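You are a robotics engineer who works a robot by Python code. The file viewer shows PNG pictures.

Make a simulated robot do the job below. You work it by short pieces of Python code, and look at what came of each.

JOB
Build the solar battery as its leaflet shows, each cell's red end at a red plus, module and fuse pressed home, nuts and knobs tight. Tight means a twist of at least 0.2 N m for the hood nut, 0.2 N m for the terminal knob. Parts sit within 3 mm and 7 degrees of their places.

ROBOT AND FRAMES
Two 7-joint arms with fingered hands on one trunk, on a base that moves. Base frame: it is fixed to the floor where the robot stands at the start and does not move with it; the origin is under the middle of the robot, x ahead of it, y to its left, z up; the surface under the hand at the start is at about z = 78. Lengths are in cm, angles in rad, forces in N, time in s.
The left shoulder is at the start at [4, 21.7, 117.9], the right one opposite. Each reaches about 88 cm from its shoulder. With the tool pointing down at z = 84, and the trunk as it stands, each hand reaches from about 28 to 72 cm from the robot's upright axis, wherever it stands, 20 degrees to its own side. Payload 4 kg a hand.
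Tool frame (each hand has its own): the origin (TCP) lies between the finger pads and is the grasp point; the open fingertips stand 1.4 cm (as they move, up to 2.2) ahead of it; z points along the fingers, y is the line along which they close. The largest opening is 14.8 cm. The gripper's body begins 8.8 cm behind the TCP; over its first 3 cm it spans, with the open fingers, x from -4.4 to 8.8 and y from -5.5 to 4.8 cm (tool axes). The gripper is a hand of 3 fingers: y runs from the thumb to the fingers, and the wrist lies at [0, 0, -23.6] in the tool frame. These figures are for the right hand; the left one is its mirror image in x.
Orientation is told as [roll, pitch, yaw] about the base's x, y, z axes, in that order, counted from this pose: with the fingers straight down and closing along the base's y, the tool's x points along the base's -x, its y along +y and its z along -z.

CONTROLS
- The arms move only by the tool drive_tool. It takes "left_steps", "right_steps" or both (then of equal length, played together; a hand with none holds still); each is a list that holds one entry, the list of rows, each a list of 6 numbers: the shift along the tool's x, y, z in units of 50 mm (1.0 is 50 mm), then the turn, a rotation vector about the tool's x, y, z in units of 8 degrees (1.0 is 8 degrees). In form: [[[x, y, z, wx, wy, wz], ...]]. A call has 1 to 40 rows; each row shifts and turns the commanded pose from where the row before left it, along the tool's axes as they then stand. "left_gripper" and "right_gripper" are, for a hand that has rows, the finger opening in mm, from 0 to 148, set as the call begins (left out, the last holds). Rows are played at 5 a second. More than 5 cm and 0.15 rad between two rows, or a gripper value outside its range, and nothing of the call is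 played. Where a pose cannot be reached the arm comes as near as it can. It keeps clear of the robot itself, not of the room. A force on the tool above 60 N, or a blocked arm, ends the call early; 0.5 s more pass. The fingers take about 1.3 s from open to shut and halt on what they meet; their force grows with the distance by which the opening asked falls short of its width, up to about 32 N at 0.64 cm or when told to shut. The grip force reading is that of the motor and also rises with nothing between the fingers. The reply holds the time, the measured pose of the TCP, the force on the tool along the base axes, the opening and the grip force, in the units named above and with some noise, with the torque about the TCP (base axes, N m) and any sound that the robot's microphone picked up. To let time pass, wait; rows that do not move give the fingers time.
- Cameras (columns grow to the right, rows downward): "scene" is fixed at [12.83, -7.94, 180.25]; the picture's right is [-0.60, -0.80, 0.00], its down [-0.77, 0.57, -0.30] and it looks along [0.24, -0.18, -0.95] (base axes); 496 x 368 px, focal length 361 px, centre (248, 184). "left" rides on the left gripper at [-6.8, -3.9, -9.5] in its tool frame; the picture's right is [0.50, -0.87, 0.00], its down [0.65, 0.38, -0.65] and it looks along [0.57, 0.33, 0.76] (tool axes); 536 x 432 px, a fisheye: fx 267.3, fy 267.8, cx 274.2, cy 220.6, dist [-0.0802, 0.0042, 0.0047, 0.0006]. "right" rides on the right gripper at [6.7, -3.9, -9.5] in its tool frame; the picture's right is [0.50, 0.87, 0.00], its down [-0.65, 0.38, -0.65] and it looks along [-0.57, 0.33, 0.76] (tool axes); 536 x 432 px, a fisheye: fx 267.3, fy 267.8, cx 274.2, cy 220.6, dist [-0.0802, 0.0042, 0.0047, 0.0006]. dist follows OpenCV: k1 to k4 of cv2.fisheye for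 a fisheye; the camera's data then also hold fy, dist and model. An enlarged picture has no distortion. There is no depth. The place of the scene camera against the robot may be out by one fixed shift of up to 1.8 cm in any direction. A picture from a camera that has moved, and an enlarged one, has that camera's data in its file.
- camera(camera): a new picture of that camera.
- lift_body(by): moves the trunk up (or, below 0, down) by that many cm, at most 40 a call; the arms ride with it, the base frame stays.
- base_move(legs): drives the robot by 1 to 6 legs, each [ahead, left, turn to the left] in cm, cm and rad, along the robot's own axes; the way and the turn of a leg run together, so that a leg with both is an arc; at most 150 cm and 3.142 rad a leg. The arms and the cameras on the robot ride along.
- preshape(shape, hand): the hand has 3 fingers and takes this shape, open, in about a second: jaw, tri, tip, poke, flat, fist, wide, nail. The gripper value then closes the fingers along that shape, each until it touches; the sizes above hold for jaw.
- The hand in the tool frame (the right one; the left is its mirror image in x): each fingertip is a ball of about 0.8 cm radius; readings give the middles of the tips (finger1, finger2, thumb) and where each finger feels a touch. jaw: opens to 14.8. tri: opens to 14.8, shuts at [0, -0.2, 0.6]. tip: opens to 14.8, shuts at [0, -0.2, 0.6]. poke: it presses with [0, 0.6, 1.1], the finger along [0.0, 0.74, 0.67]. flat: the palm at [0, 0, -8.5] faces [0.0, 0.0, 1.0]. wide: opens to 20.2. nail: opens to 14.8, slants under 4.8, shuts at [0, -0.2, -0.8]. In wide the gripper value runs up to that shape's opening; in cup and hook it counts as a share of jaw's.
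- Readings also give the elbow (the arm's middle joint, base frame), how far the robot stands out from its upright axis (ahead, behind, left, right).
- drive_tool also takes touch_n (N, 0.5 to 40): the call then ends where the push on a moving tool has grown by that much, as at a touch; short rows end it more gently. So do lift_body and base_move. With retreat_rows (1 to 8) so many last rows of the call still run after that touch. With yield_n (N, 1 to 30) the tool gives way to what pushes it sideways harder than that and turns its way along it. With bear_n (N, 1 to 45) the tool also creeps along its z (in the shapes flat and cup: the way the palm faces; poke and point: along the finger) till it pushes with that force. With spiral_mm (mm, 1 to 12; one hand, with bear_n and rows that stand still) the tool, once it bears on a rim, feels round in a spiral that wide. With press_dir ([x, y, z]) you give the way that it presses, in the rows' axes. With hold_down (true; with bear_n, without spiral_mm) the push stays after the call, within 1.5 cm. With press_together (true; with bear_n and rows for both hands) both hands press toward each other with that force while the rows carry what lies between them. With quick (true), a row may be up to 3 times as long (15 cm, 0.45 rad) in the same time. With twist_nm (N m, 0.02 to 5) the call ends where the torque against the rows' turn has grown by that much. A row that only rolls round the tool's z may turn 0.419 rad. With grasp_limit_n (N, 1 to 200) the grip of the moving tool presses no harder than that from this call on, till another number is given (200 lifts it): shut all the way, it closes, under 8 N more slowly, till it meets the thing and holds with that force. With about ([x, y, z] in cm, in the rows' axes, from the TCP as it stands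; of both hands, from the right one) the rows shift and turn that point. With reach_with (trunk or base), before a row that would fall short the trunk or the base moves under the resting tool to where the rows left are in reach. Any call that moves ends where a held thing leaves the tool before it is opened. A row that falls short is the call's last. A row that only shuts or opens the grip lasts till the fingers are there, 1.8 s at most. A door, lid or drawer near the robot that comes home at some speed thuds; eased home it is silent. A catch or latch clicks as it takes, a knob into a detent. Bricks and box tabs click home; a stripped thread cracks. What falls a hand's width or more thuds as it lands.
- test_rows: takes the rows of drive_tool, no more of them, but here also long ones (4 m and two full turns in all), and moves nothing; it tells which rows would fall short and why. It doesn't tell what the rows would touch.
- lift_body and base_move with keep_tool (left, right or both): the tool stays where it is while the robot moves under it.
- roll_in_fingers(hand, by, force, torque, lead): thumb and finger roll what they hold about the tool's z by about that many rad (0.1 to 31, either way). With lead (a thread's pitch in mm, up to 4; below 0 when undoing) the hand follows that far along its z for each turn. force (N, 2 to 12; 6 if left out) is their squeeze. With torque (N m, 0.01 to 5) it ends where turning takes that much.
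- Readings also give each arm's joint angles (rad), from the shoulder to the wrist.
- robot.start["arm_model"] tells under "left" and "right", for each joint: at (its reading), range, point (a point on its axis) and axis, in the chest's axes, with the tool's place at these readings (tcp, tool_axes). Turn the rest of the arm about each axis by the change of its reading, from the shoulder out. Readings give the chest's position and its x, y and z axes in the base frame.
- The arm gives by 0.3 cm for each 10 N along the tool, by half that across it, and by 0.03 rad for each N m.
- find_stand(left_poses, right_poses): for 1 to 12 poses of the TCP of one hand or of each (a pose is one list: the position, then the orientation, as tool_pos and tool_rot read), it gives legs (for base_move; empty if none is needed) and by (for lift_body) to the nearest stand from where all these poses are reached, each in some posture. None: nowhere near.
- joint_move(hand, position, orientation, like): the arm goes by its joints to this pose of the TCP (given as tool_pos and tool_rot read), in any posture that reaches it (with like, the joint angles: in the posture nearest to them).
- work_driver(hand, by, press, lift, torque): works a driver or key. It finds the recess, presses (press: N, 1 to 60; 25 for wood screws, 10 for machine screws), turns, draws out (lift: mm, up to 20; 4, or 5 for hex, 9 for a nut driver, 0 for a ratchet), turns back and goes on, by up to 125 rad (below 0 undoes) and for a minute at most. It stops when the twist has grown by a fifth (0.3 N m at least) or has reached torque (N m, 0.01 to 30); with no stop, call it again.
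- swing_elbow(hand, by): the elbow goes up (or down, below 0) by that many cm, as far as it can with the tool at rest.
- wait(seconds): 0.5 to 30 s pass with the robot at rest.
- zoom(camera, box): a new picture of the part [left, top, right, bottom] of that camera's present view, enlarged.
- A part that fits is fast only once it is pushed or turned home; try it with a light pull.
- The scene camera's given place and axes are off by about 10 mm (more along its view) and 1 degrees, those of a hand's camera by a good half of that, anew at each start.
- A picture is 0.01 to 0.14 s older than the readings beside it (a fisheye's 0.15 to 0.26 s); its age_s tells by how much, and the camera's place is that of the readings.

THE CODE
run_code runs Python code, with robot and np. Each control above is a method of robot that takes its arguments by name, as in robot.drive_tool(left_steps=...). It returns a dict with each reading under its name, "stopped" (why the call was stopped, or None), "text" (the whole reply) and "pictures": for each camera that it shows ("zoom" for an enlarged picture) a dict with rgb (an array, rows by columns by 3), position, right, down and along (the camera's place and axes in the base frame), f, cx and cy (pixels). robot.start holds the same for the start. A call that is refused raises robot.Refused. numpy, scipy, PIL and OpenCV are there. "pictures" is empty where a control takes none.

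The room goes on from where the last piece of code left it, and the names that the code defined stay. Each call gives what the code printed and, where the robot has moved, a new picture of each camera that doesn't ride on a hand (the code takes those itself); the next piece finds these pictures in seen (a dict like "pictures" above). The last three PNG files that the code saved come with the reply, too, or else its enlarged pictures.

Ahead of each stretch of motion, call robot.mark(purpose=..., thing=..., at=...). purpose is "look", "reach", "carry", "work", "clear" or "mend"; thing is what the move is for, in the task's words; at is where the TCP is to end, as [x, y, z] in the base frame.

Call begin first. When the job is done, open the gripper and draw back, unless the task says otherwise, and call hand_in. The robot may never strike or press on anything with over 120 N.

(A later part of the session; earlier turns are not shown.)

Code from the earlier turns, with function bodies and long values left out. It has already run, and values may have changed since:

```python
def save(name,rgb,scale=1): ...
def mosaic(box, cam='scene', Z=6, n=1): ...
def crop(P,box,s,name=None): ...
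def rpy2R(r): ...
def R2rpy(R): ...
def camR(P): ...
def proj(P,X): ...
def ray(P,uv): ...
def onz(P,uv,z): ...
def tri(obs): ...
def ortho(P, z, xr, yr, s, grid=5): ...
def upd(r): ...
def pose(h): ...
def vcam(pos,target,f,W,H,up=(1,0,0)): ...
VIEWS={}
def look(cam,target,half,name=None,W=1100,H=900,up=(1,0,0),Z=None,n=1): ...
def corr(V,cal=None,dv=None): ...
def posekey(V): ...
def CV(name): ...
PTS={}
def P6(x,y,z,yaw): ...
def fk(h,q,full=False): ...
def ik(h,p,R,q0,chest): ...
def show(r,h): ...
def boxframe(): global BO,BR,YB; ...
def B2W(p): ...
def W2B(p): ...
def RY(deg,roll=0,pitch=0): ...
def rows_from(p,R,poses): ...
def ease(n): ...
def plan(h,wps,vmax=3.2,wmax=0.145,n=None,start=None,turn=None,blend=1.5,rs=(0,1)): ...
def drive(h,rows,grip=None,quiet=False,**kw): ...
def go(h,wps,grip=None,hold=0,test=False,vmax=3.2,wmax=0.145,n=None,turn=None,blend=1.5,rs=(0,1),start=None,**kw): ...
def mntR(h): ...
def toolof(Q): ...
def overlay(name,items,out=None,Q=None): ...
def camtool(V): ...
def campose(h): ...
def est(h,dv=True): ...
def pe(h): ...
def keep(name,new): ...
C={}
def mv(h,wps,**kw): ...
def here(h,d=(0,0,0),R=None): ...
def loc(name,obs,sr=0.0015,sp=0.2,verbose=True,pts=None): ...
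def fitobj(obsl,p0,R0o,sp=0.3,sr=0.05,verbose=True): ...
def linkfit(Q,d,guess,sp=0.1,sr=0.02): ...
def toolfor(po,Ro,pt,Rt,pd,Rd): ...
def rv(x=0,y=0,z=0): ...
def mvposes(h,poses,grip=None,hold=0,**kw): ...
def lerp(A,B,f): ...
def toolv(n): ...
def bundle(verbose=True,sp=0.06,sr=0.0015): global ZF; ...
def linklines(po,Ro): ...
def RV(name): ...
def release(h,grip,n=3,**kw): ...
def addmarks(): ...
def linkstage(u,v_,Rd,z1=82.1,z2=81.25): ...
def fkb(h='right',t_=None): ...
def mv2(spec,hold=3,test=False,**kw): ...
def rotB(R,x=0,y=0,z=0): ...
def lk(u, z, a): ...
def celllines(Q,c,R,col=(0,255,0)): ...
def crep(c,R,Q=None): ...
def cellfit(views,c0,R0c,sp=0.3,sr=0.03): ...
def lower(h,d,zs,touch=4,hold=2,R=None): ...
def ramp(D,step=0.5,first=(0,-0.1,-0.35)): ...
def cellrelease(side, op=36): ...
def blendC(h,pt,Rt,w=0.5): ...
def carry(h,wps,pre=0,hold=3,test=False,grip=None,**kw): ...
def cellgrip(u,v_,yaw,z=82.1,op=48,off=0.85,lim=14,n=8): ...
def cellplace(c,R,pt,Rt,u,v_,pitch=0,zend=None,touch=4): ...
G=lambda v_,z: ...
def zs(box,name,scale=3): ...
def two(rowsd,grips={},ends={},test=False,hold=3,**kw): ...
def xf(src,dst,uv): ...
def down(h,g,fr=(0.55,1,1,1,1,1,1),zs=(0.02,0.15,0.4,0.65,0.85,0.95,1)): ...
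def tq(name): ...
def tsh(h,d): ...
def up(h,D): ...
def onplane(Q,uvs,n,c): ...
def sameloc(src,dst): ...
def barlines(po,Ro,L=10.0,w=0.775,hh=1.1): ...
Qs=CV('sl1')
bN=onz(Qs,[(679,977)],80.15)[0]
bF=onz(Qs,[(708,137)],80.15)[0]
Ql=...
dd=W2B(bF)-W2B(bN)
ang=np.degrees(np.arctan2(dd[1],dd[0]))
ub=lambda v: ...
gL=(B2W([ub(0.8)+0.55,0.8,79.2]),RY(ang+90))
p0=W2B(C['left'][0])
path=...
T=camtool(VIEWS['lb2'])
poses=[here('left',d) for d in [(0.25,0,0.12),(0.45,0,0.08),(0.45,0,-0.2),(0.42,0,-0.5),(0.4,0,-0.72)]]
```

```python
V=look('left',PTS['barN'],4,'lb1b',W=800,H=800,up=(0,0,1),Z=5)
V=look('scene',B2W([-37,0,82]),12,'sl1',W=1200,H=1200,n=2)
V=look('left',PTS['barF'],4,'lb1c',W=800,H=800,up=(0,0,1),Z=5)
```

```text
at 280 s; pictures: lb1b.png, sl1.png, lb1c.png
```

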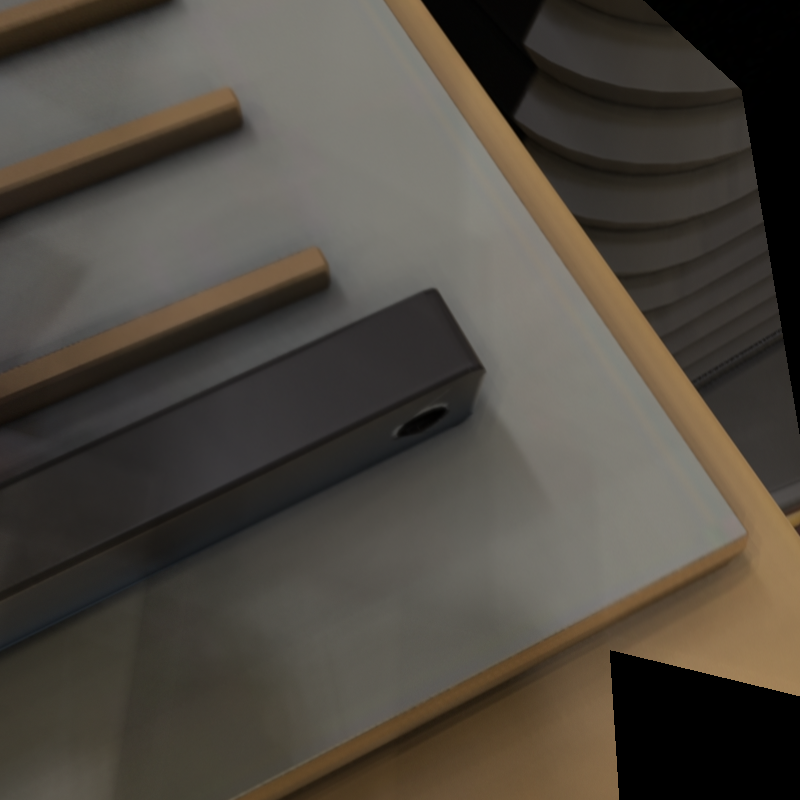

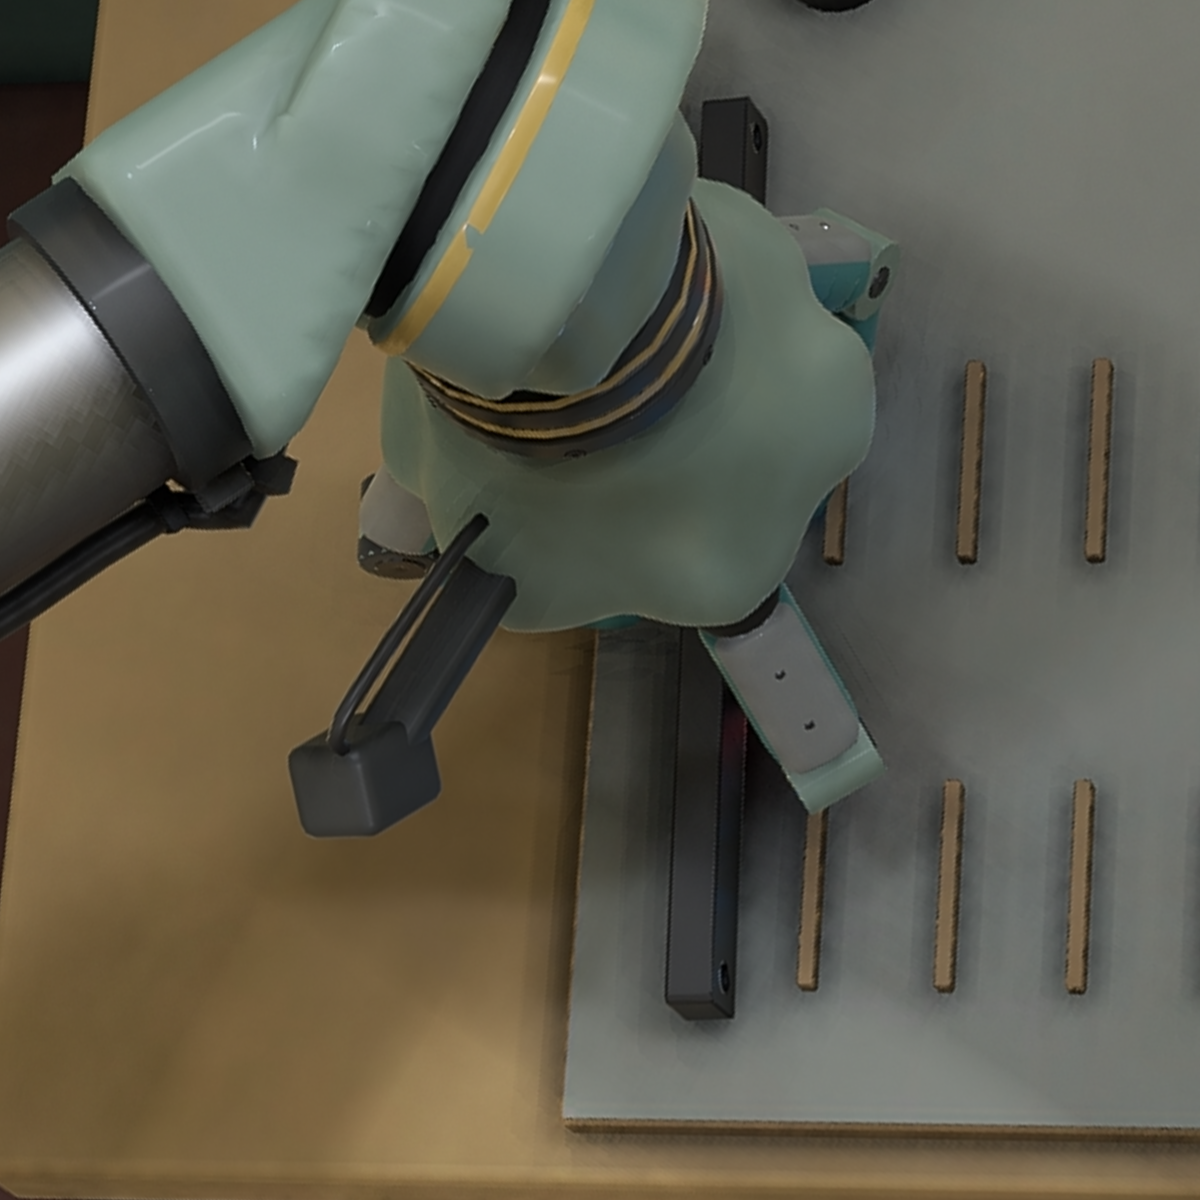

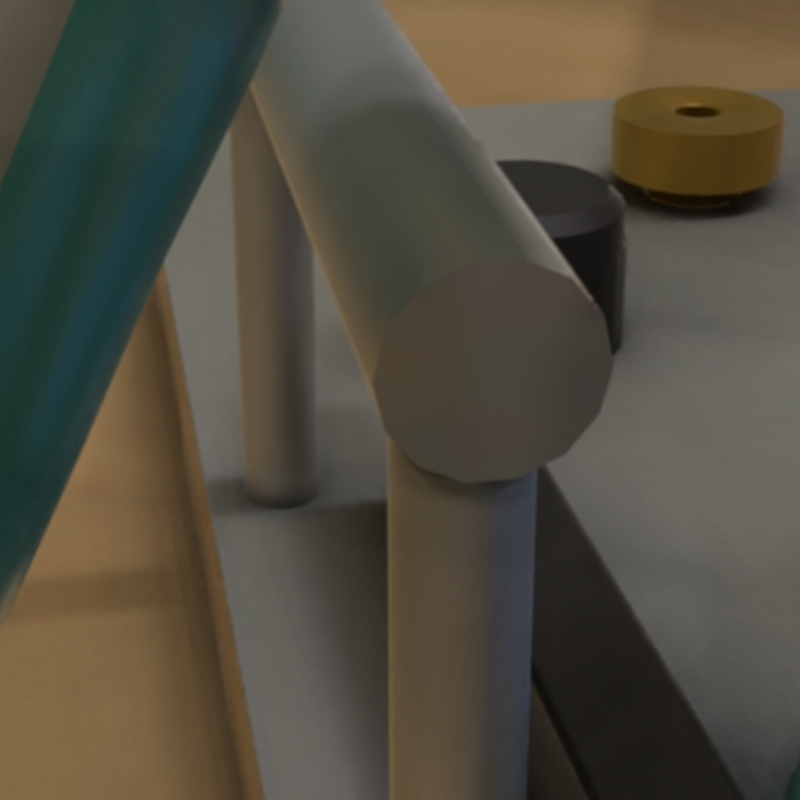

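```python
Qs=CV('sl1')
for nm,uv,z in [('topNL',(666,999),80.6),('topNR',(712,1001),80.6),('botNR',(734,1017),79.05),('botNL',(685,1018),79.05),('topFL',(703,102),80.6),('topFR',(749,99),80.6)]: print(nm,np.round(W2B(onz(Qs,[uv],z)[0]),2))
Ql=loc('lb1b',{'trNL':(745,535),'rk3':(316,258),'nutB':xf('lb1c','lb1b',(696,110))},sp=0.4,sr=0.002)
Q2=sameloc('lb1b','lb2');Q3=sameloc('lb1b','lb1c')
for nm,Q,uv,z in [('topR',Q2,(545,215),80.6),('topR',Q2,(1000,797),80.6),('topL',Q2,(370,130),80.6),('topL',Q2,(830,797),80.6),('botL',Q2,(385,225),79.1),('botL',Q2,(762,797),79.1),('leg2 foot',Q3,(279,490),79.05)]: print(nm,np.round(W2B(onz(Q,[uv],z)[0]),2))
for v in (3.0,3.3,3.6):
    Qb=dict(Q3);n=BR@[0,1,0];c=B2W([0,v,0])@n
    print(v,np.round([W2B(x) for x in onplane(Q3,[(389,700),(529,700),(389,480),(535,480)],n,c)],2).tolist())
for v in (1.5,2.0,2.5):
    n=BR@[0,1,0];c=B2W([0,v,0])@n;print(v,np.round([W2B(x) for x in onplane(Q3,[(374,380),(612,365),(493,372)],n,c)],2).tolist())
```

```text
topNL [-36.75  -8.53  80.6 ]
topNR [-35.81  -8.56  80.6 ]
botNR [-35.68  -8.47  79.05]
botNL [-36.7   -8.5   79.05]
topFL [-37.31  11.15  80.6 ]
topFR [-36.31  11.19  80.6 ]
loc lb1b d [ 0.009 -0.465  0.206] [-0.024 -0.033  0.113] res {'trNL': [-1.4, -0.5], 'rk3': [1.3, -0.4], 'nutB': [0.0, 0.1]} 
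  tool box [-36.16   0.74  79.19] rpy [ -0.07  -0.26 181.93]
topR [-36.05   2.95  80.6 ]
topR [-35.92  -3.95  80.6 ]
topL [-37.15   5.1   80.6 ]
topL [-36.95  -3.46  80.6 ]
botL [-37.06   5.3   79.1 ]
botL [-36.82  -2.74  79.1 ]
leg2 foot [-38.37  11.49  79.05]
3.0 [[-38.66, 3.0, 82.19], [-37.81, 3.0, 82.08], [-38.65, 3.0, 83.64], [-37.82, 3.0, 83.57]]
3.3 [[-38.61, 3.3, 81.98], [-37.74, 3.3, 81.87], [-38.6, 3.3, 83.48], [-37.74, 3.3, 83.4]]
3.6 [[-38.56, 3.6, 81.77], [-37.66, 3.6, 81.65], [-38.55, 3.6, 83.32], [-37.66, 3.6, 83.24]]
1.5 [[-38.98, 1.5, 84.97], [-37.87, 1.5, 84.95], [-38.43, 1.5, 84.96]]
2.0 [[-38.9, 2.0, 84.73], [-37.72, 2.0, 84.72], [-38.31, 2.0, 84.73]]
2.5 [[-38.82, 2.5, 84.5], [-37.56, 2.5, 84.48], [-38.2, 2.5, 84.49]]
at 280 s; pictures: none, as the robot has not moved
```

```python
blendC('left',*Ql['toolpose'],w=1.0)
robot.mark(purpose='mend',thing='bar',at=[float(x) for x in B2W([-25,9.3,79.2])])
r=mvposes('left',[C['left']]*6,grip=0,grasp_limit_n=8)
V=look('left',B2W([-37,0.8,80.1]),5,'lb2',W=1100,H=800,up=(0,0,1),Z=3)
```

```text
chain now [-36.16   0.74  79.19]
t=281.9 left pos [51.0, 14.47, 79.12] rot [ -0.11  -0.06 177.04] F [0.0, 0.4, 0.4] T [0.01, -0.01, -0.01] open 1.01 grip 7.7 stopped: None
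   >> left_mean force: [0.07, 0.02, 0.14]
   >> left_touch: [-, [0.23, 0.07, -0.61], [0.01, -1.13, -0.79]]
   >> right_mean force: [-0.14, -0.07, 0.08]
   C [-36.16   0.74  79.19] meas [-36.67   0.7   79.02] rpy [ -0.09  -0.17 181.8 ] tips [[-0.94, 0.6, -0.96], [0.46, 0.7, -0.91], [-0.03, -1.62, -0.88]]
at 282 s; pictures: scene, lb2.png
```

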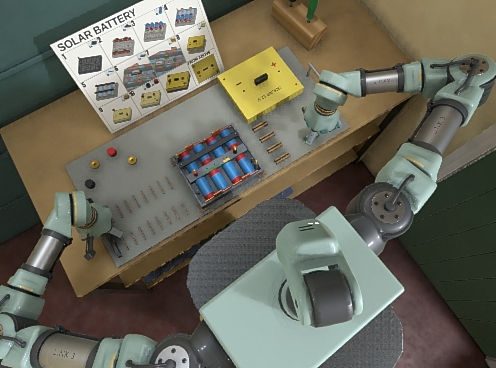

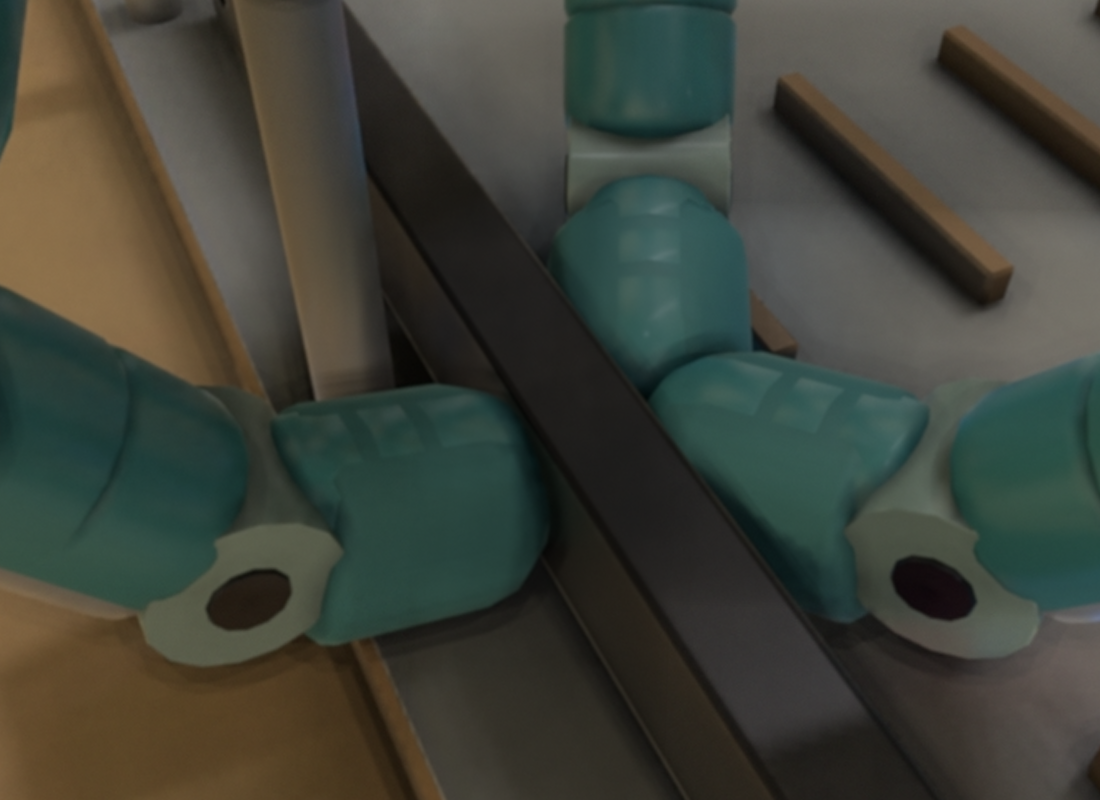

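```python
lift=[here('left',d) for d in ((0,0,0.3),(0.1,-0.1,1.0),(0.6,-0.6,1.7))]
end=(B2W([-25.3,9.1,79.7]),RY(90))
rows=rows_from(*C['left'],lift)+plan('left',[B2W([-32,-0.3,82.6]),B2W([-27.5,4,83]),B2W([-25.3,9.1,82.2]),end],start=lift[-1],vmax=2.0,rs=(0.2,0.78))
r=two({'left':rows},ends={'left':end},hold=0)
r=mvposes('left',[here('left',(0,0,z)) for z in (-0.25,-0.45,-0.6)],hold=2,touch_n=3)
V=look('left',B2W([-25,9.6,80.1]),7,'lb2',W=1100,H=800,up=(0,0,1),Z=3)
V=look('scene',B2W([-25,10,81]),13,'sl1',W=1400,H=1000,n=2)
```

```text
t=286.6 left pos [58.47, 2.57, 79.83] rot [-0.29 -0.06 85.08] F [-0.1, 0.1, -1.3] T [0.0, -0.03, 0.04] open 0.98 grip 7.7 stopped: None
   C [-25.3   9.1  79.7] meas [-25.57   9.07  79.7 ] rpy [-0.29 -0.03 89.85] tips [[-0.75, 0.54, -1.01], [0.54, 0.63, -0.79], [-0.03, -1.62, -0.88]] q [1.393, 0.499, -1.737, 1.485, -2.173, 1.552, 0.473]
   >> left_touch: [-, [0.19, 0.2, -0.62], [-0.05, -1.07, -0.86]]
t=287.8 left pos [58.39, 2.59, 79.13] rot [-0.29 -0.06 85.08] F [-0.8, 0.7, 2.0] T [-0.03, -0.03, 0.02] open 0.99 grip 8.0 stopped: None
   >> left_mean force: [-0.09, 0.26, 0.85]
   >> left_touch: [-, [0.26, 0.06, -0.64], [-0.05, -1.08, -0.82]]
   >> right_mean force: [0.09, -0.23, 0.02]
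   C [-25.3   9.1  79.1] meas [-25.62   8.99  79.05] rpy [-0.31  0.01 89.84] tips [[-0.75, 0.54, -1.01], [0.47, 0.66, -0.86], [-0.03, -1.62, -0.88]]
at 288 s; pictures: scene, lb2.png, sl1.png
```

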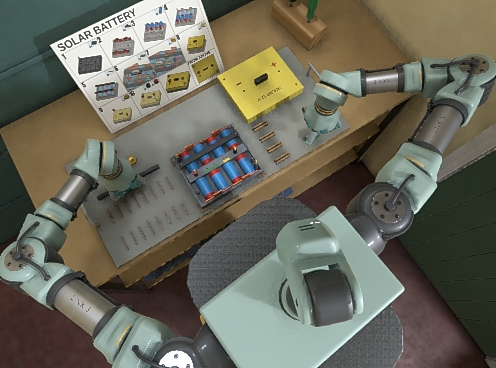

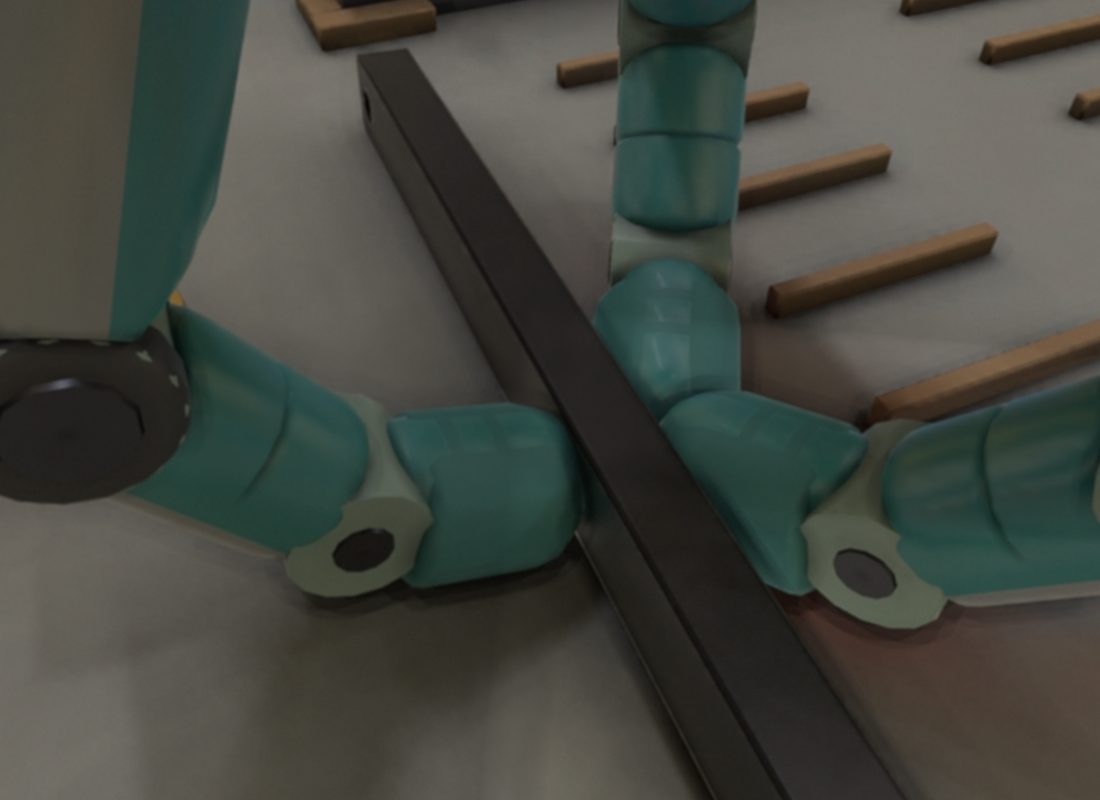

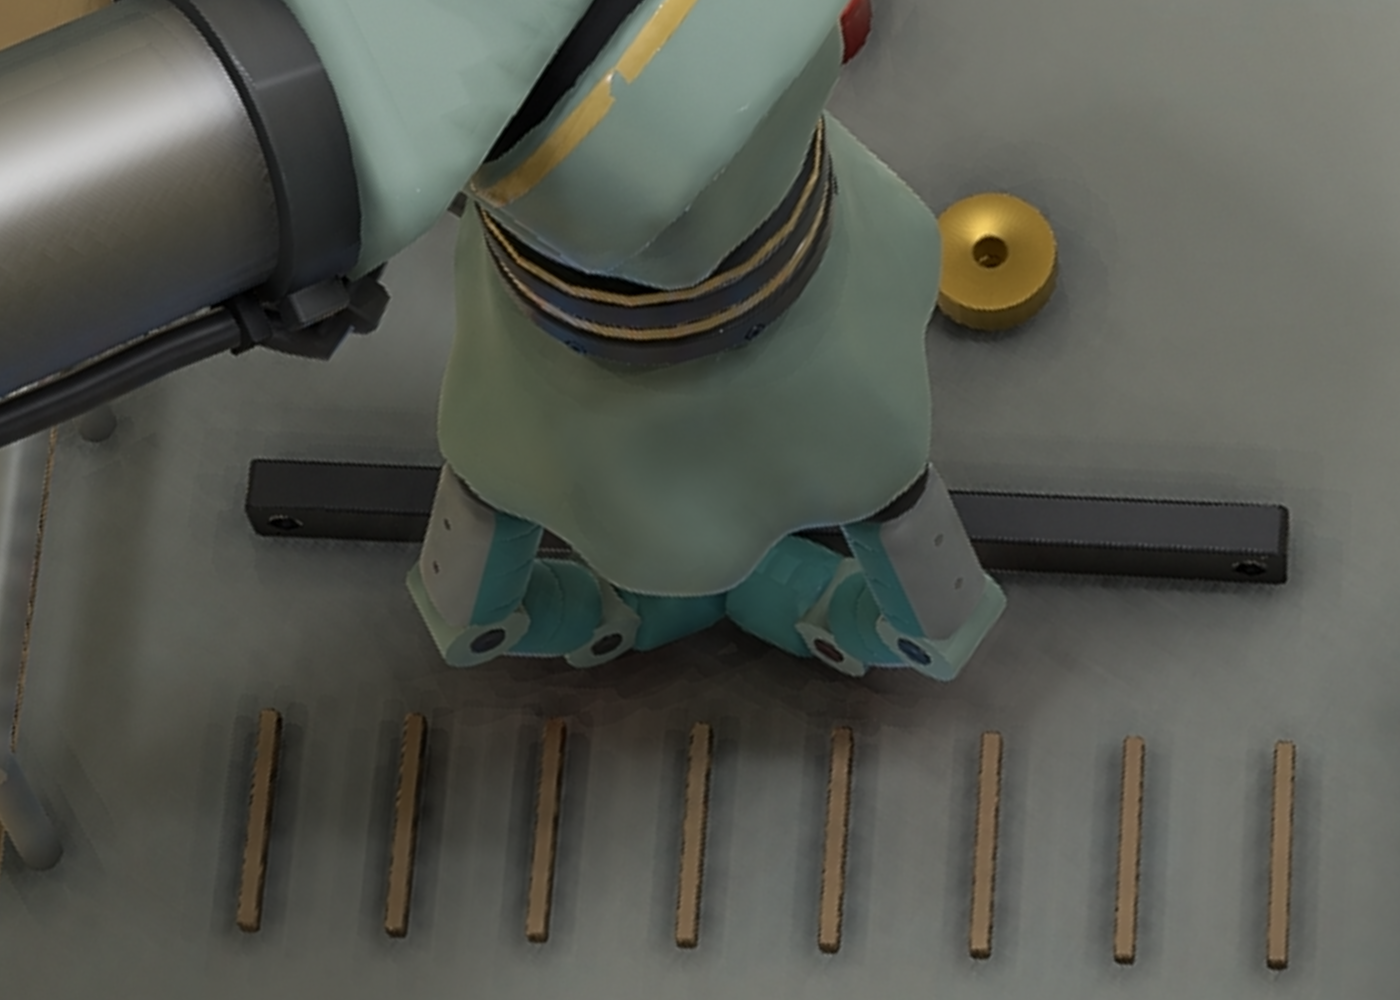

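```python
robot.mark(purpose='mend',thing='bar',at=[float(x) for x in here('left',(0.4,1.1,1.9))[0]])
arc=[(0,0,0),(0,0,0.05),(0,0,0.4),(0.1,0.25,0.62),(0.2,0.53,0.66),(0.25,0.8,0.9),(0.3,1.05,1.08),(0.3,1.35,1.25),(0.3,1.65,1.38),(0.3,1.95,1.46),(0.3,2.25,1.5),(0.3,2.5,1.52),(0.3,2.5,1.6),(0.35,2.1,1.85),(0.4,1.5,1.95),(0.4,1.1,1.9)]
r=mvposes('left',[here('left',d) for d in arc],grip=36,hold=3)
V=look('left',B2W([-25,10.6,80.1]),8,'lb2',W=1100,H=800,up=(0,0,1),Z=3)
V=look('scene',B2W([-25,10,81]),13,'sl1',W=1400,H=1000,n=2)
```

```text
t=292.8 left pos [59.33, 2.25, 80.94] rot [-0.29 -0.06 85.08] F [0.6, 0.1, -0.1] T [0.01, 0.01, 0.01] open 3.52 grip 0.1 stopped: None
   >> left_mean force: [-0.2, 0.07, -0.04]
   >> right_mean force: [-0.26, 0.14, -0.18]
   C [-24.9  10.2  81. ] meas [-25.27   9.99  80.84] rpy [-0.29  0.03 89.86] tips [[-2.19, 1.35, -0.85], [2.14, 1.37, -0.81], [-0.05, -2.64, -0.77]]
at 293 s; pictures: scene, lb2.png, sl1.png
```

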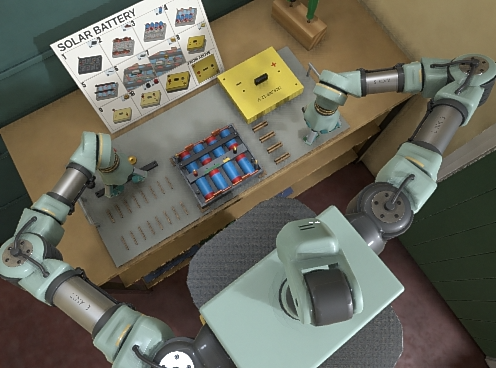

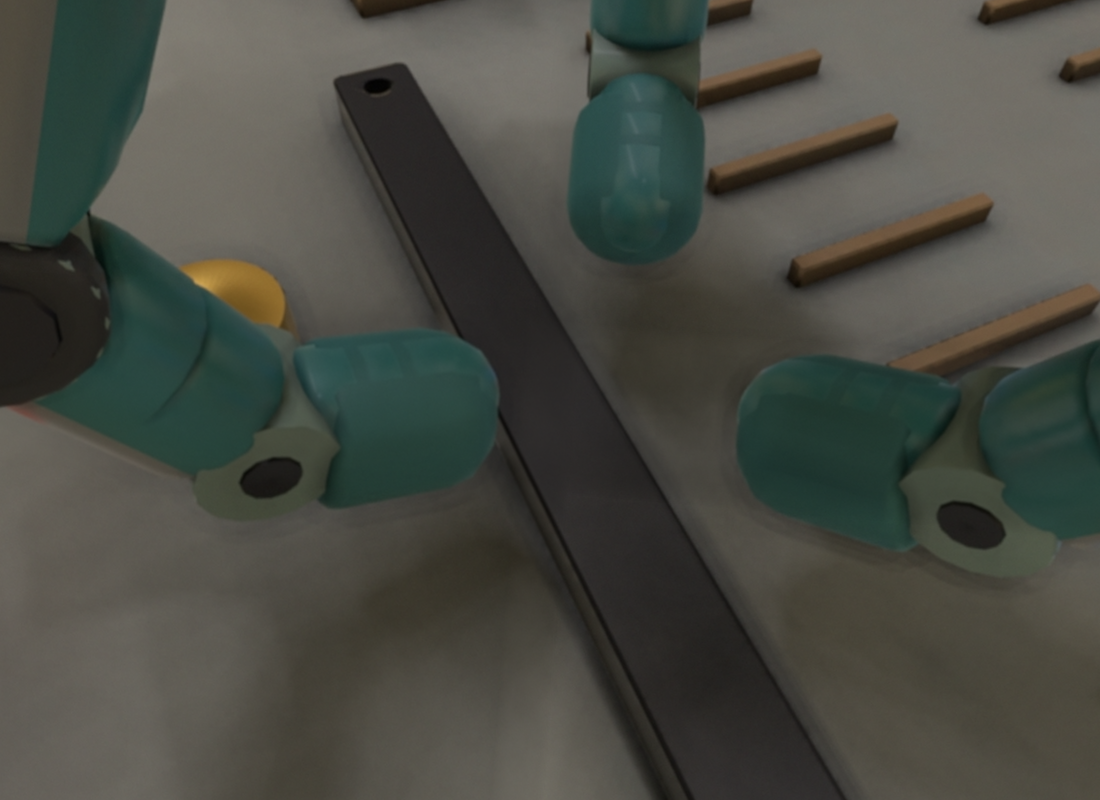

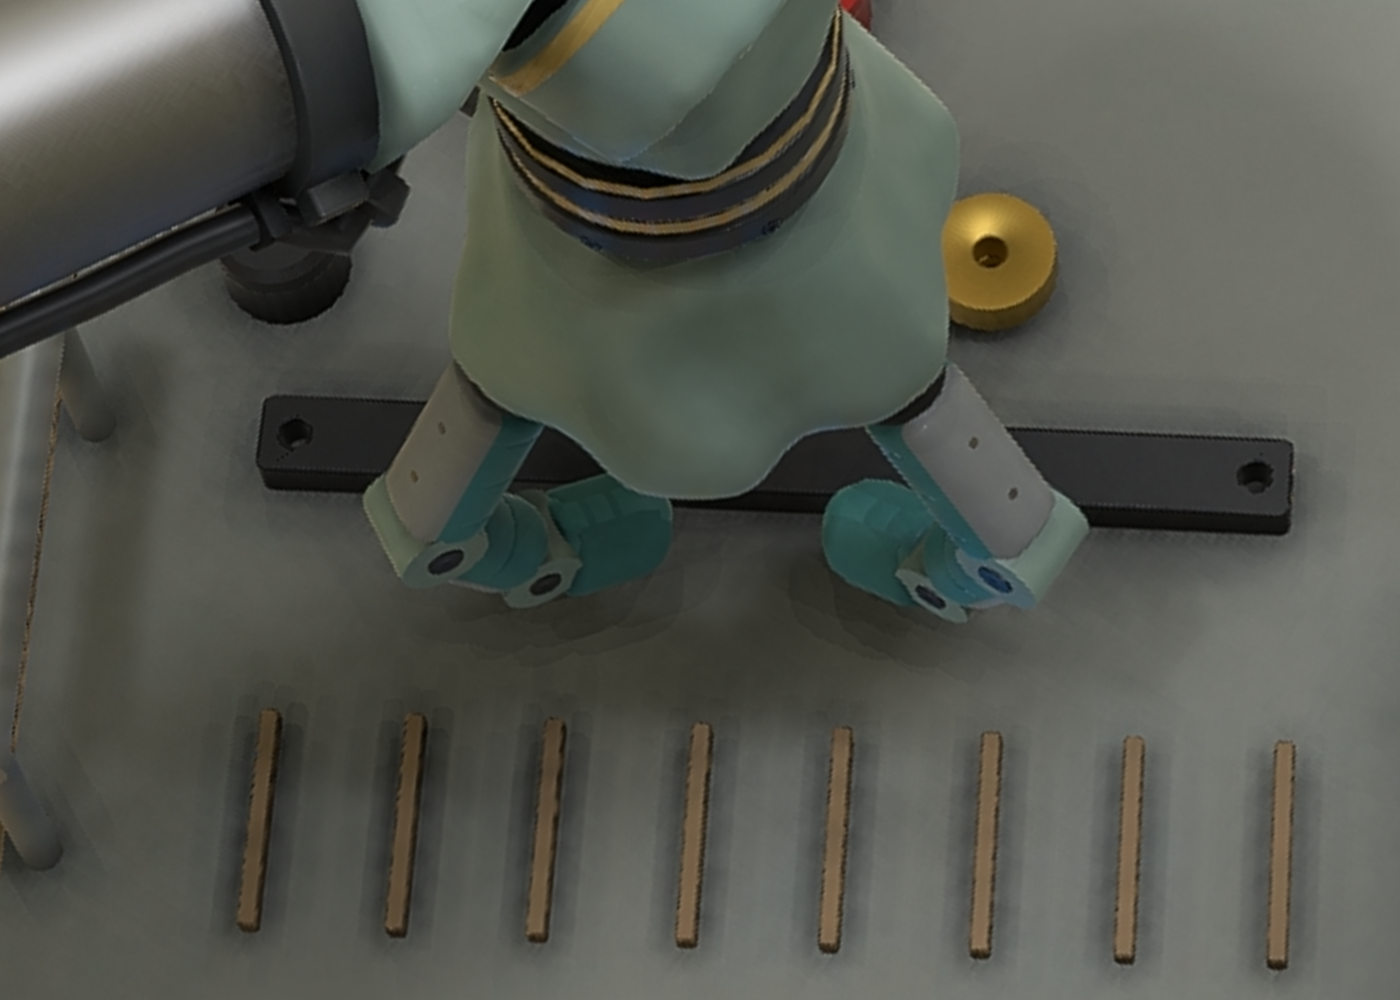

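```python
T=camtool(VIEWS['lb2']);zt=0.78
E=onz(T,[(377.5,87),(412,78),(846,797),(337,92),(686,797)],zt);print(np.round(E,2))
Qs=CV('sl1');bL=onz(Qs,[(294.5,432)],80.12)[0];bR=onz(Qs,[(1255,476)],80.12)[0];print(W2B(bL),W2B(bR),np.linalg.norm(bL-bR))
PTS['barR']=bR;PTS['barL']=bL
cy=lambda x: 0.5*(np.interp(x,[E[2][0],E[1][0]],[E[2][1],E[1][1]])+np.interp(x,[E[4][0],E[3][0]],[E[4][1],E[3][1]]))
sl=(cy(5)-cy(-3))/8;print('centre y',cy(0),'slope deg',np.degrees(sl),'centre x',E[0][0]-9.23)
```

```text
[[ 9.01 -0.89  0.78]
 [ 9.02 -0.16  0.78]
 [-5.87 -0.38  0.78]
 [ 9.17 -1.68  0.78]
 [-5.15 -1.95  0.78]]
[-34.168  11.093  80.12 ] [-15.708  10.694  80.12 ] 18.46388738229112
centre y -1.0739632308351552 slope deg 0.9650753035772958 centre x -0.22134369551486444
at 293 s; pictures: none, as the robot has not moved
```

```python
R1=rotB(C['left'][1],z=-1.05)
robot.mark(purpose='reach',thing='bar',at=[float(x) for x in here('left',(-0.15,0.35,-1.8))[0]])
poses=[here('left',(-0.1,0.25,-0.03),R1)]+[here('left',(-0.15,0.35,z),R1) for z in (-0.2,-0.6,-1.0,-1.4,-1.7,-1.85)]
r=mvposes('left',poses,hold=2,touch_n=4)
V=look('left',B2W([-25,10.6,80.1]),8,'lb2',W=1100,H=800,up=(0,0,1),Z=3)
```

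```text
t=294.9 left pos [59.74, 2.37, 79.13] rot [-0.17 -0.11 84.05] F [-0.3, 1.3, 0.2] T [-0.02, 0.01, -0.02] open 3.52 grip 0.2 stopped: None
   >> left_mean force: [0.13, -0.18, -0.12]
   >> right_mean force: [-0.04, -0.14, -0.48]
   C [-25.05  10.55  79.15] meas [-25.37  10.48  78.97] rpy [-0.2  -0.05 88.87] tips [[-2.19, 1.35, -0.85], [2.14, 1.37, -0.81], [-0.05, -2.64, -0.77]]
at 295 s; pictures: scene, lb2.png
```

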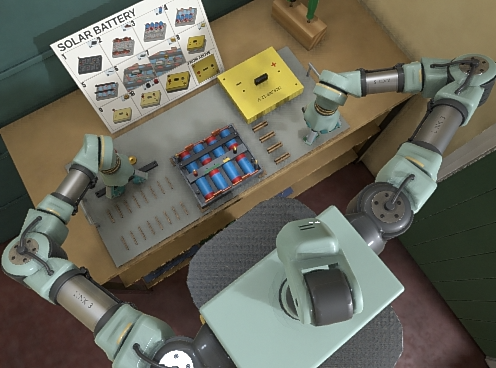

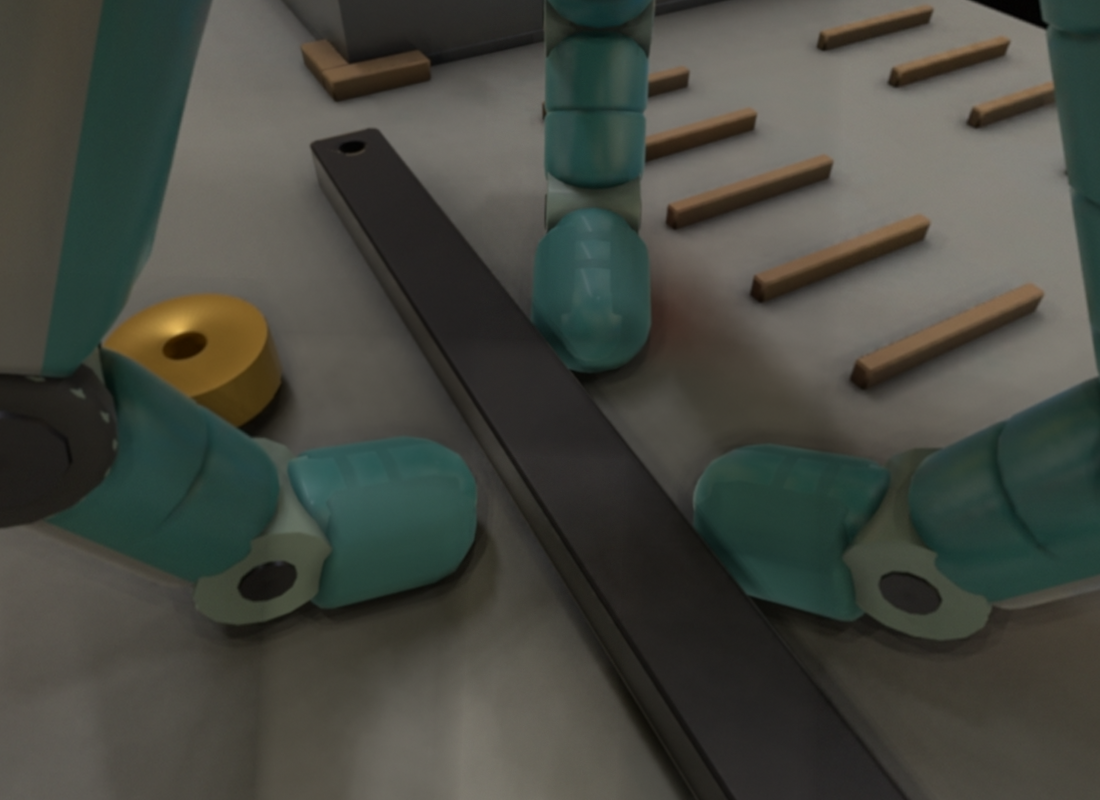

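```python
r=mvposes('left',[C['left']]*2,bear_n=2.5)
r=mvposes('left',[C['left']]*5,grip=0,bear_n=2.5,grasp_limit_n=8)
V=look('left',B2W([-22,10.6,80.1]),8,'lb2',W=1100,H=900,up=(0,0,1),Z=4)
V=look('left',PTS['barL'],3,'lb1b',W=700,H=700,up=(0,0,1),Z=5)
V=look('scene',B2W([-25,10,81]),13,'sl1',W=1400,H=1000,n=2)
```

```text
t=295.4 left pos [59.77, 2.34, 79.1] rot [-0.29  0.06 84.28] F [-1.3, -0.3, 2.1] T [0.01, 0.0, 0.02] open 3.55 grip 0.1 stopped: None
   >> left_mean force: [-0.44, 0.47, 0.71]
   >> left_touch: [[-1.75, 1.13, 0.02], -, -]
   >> right_mean force: [0.12, 0.37, -0.33]
   C [-25.35  10.51  78.94] meas [-25.35  10.51  78.94] rpy [-0.25  0.04 89.  ] tips [[-2.32, 1.32, -0.78], [2.14, 1.37, -0.81], [-0.05, -2.64, -0.77]]
t=297.1 left pos [59.86, 2.26, 78.8] rot [-0.23  0.   84.11] F [0.0, -0.2, 0.8] T [-0.04, -0.01, 0.0] open 2.06 grip 8.2 stopped: None
   >> left_mean force: [0.12, 1.0, 2.2]
   >> left_touch: [[-1.0, 0.18, -0.63], [0.98, 0.14, -0.64], [0.01, -1.5, -0.83]]
   >> right_mean force: [0.12, 0.05, 0.05]
   C [-25.43  10.52  78.84] meas [-25.43  10.52  78.84] rpy [-0.22 -0.03 88.89] tips [[-1.16, 0.82, -1.07], [1.09, 0.88, -0.98], [-0.04, -1.96, -0.91]]
at 297 s; pictures: scene, lb2.png, lb1b.png, sl1.png
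```

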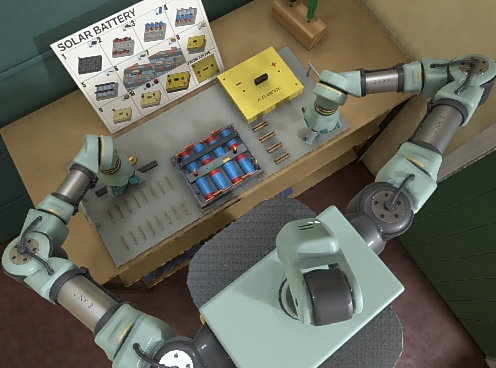

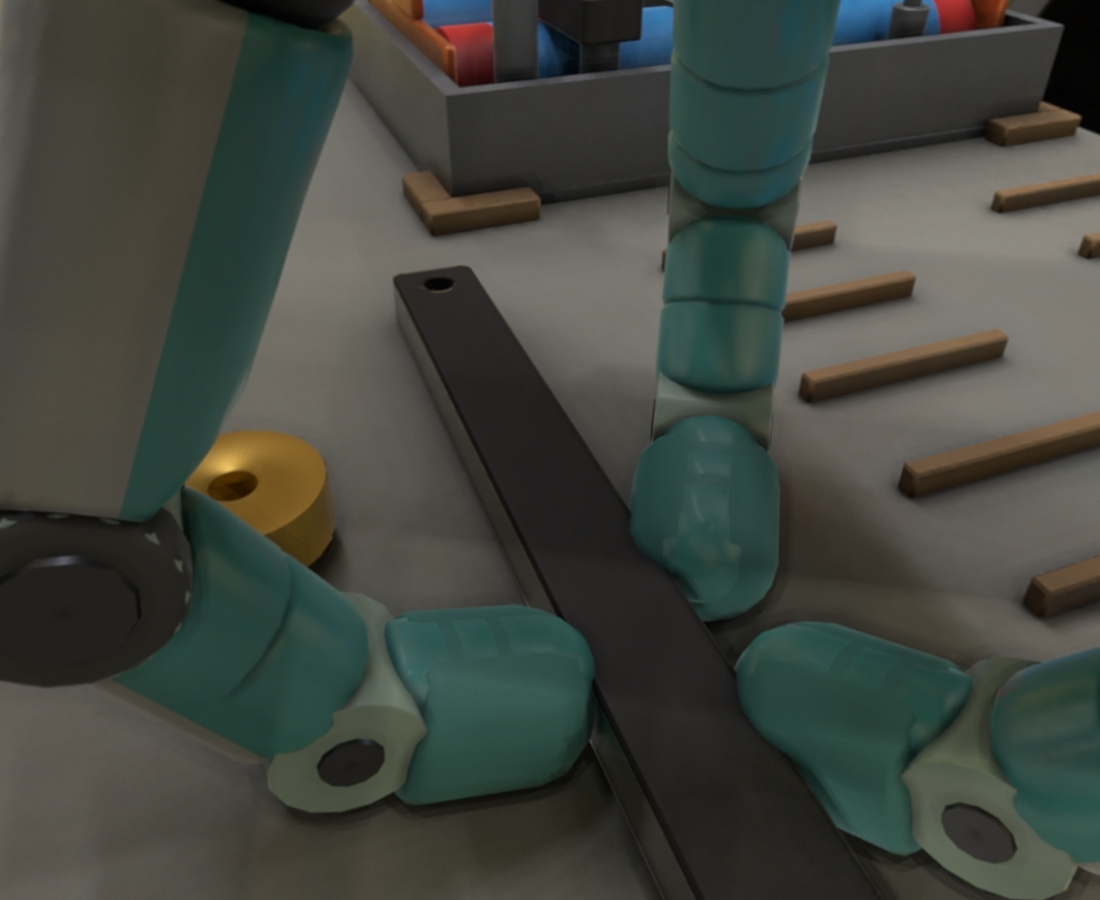

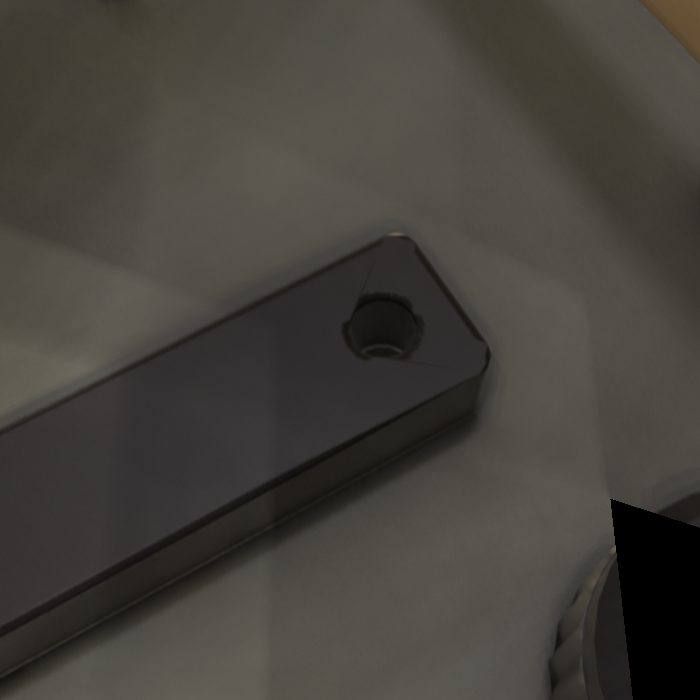

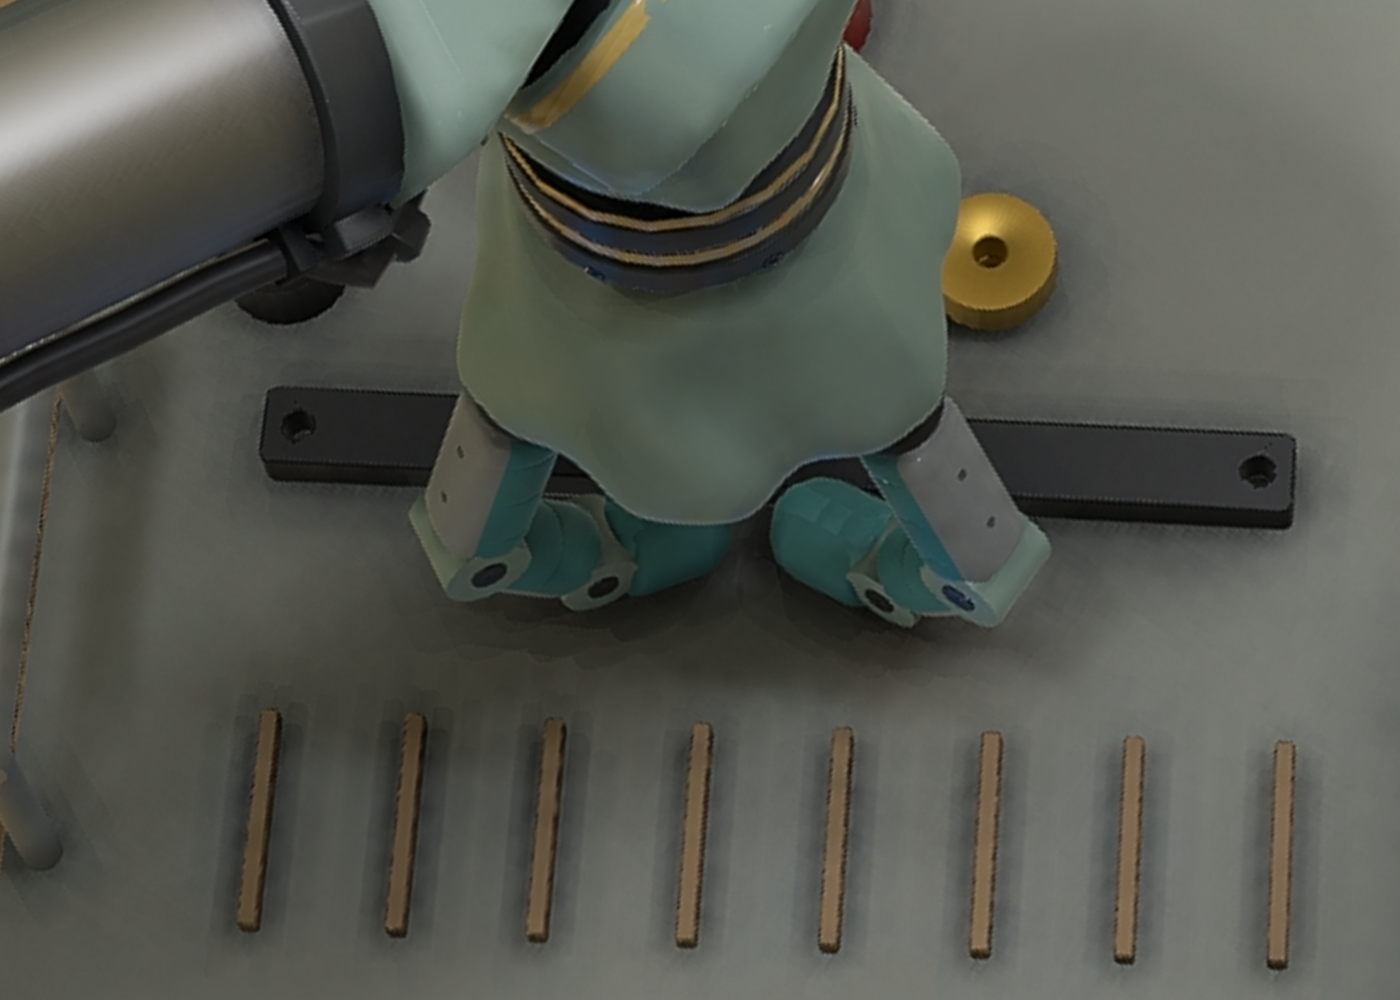

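```python
a=onz(camtool(VIEWS['lb2']),[(438,284)],-1.15)[0];b=onz(camtool(VIEWS['lb1b']),[(384,327)],-1.15)[0];print(a,b,np.linalg.norm(a-b))
cen=(a+b)/2;ang=np.arctan2(a[1]-b[1],a[0]-b[0]);print(cen,np.degrees(ang))
Rd=RY(90+np.degrees(ang));pd=B2W([0,-4.66,85.55])-Rd@cen;print(W2B(pd))
C['left']=(C['left'][0]+BR@[0.3,0.05,0.12],C['left'][1])
robot.mark(purpose='carry',thing='bar',at=[float(x) for x in pd-[0,0,1.8]])
lift=[here('left',(0,0,z)) for z in (0.3,1.0,1.8)]
rows=rows_from(*C['left'],lift)+plan('left',[B2W([-23.5,8.5,86]),B2W([-19,4,88.4]),B2W([-4,-4.2,88.6]),np.r_[pd[:2],88.0],(pd,Rd)],start=lift[-1],vmax=2.4,rs=(0.15,0.75))
r=two({'left':rows},ends={'left':(pd,Rd)},hold=3)
V=look('left',B2W([7,-4.66,84.5]),6,'lbR',W=1100,H=900,up=(0,0,1),Z=5)
V=look('left',B2W([-9.2,-4.66,84.5]),3.5,'lbL',W=900,H=900,up=(0,0,1),Z=5)
V=look('scene',B2W([0,-3,84]),12,'sb7',W=1500,H=1000,n=2)
```

```text
[ 9.363 -0.771 -1.15 ] [-8.955 -0.843 -1.15 ] 18.318220736491014
[ 0.204 -0.807 -1.15 ] 0.2238107360836678
[-0.201 -5.468 84.4  ]
t=302.2 left pos [41.72, -21.2, 84.31] rot [-0.06  0.23 85.14] F [0.5, 0.3, -0.7] T [0.01, 0.0, 0.02] open 1.82 grip 8.0 stopped: None
   C [-0.2  -5.47 84.4 ] meas [-0.51 -5.54 84.29] rpy [-0.1   0.19 89.93] tips [[-0.93, 0.78, -1.11], [1.0, 0.76, -1.02], [-0.04, -1.96, -0.91]] q [1.414, 0.019, -1.709, 1.799, -2.311, 1.768, 1.166]
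   >> left_mean force: [-0.48, 0.35, -0.52]
   >> left_touch: [[-0.76, 0.13, -0.75], [0.92, 0.18, -0.82], [0.08, -1.45, -0.93]]
   >> right_mean force: [-0.34, 0.11, 0.11]
at 302 s; pictures: scene, lbR.png, lbL.png, sb7.png
```

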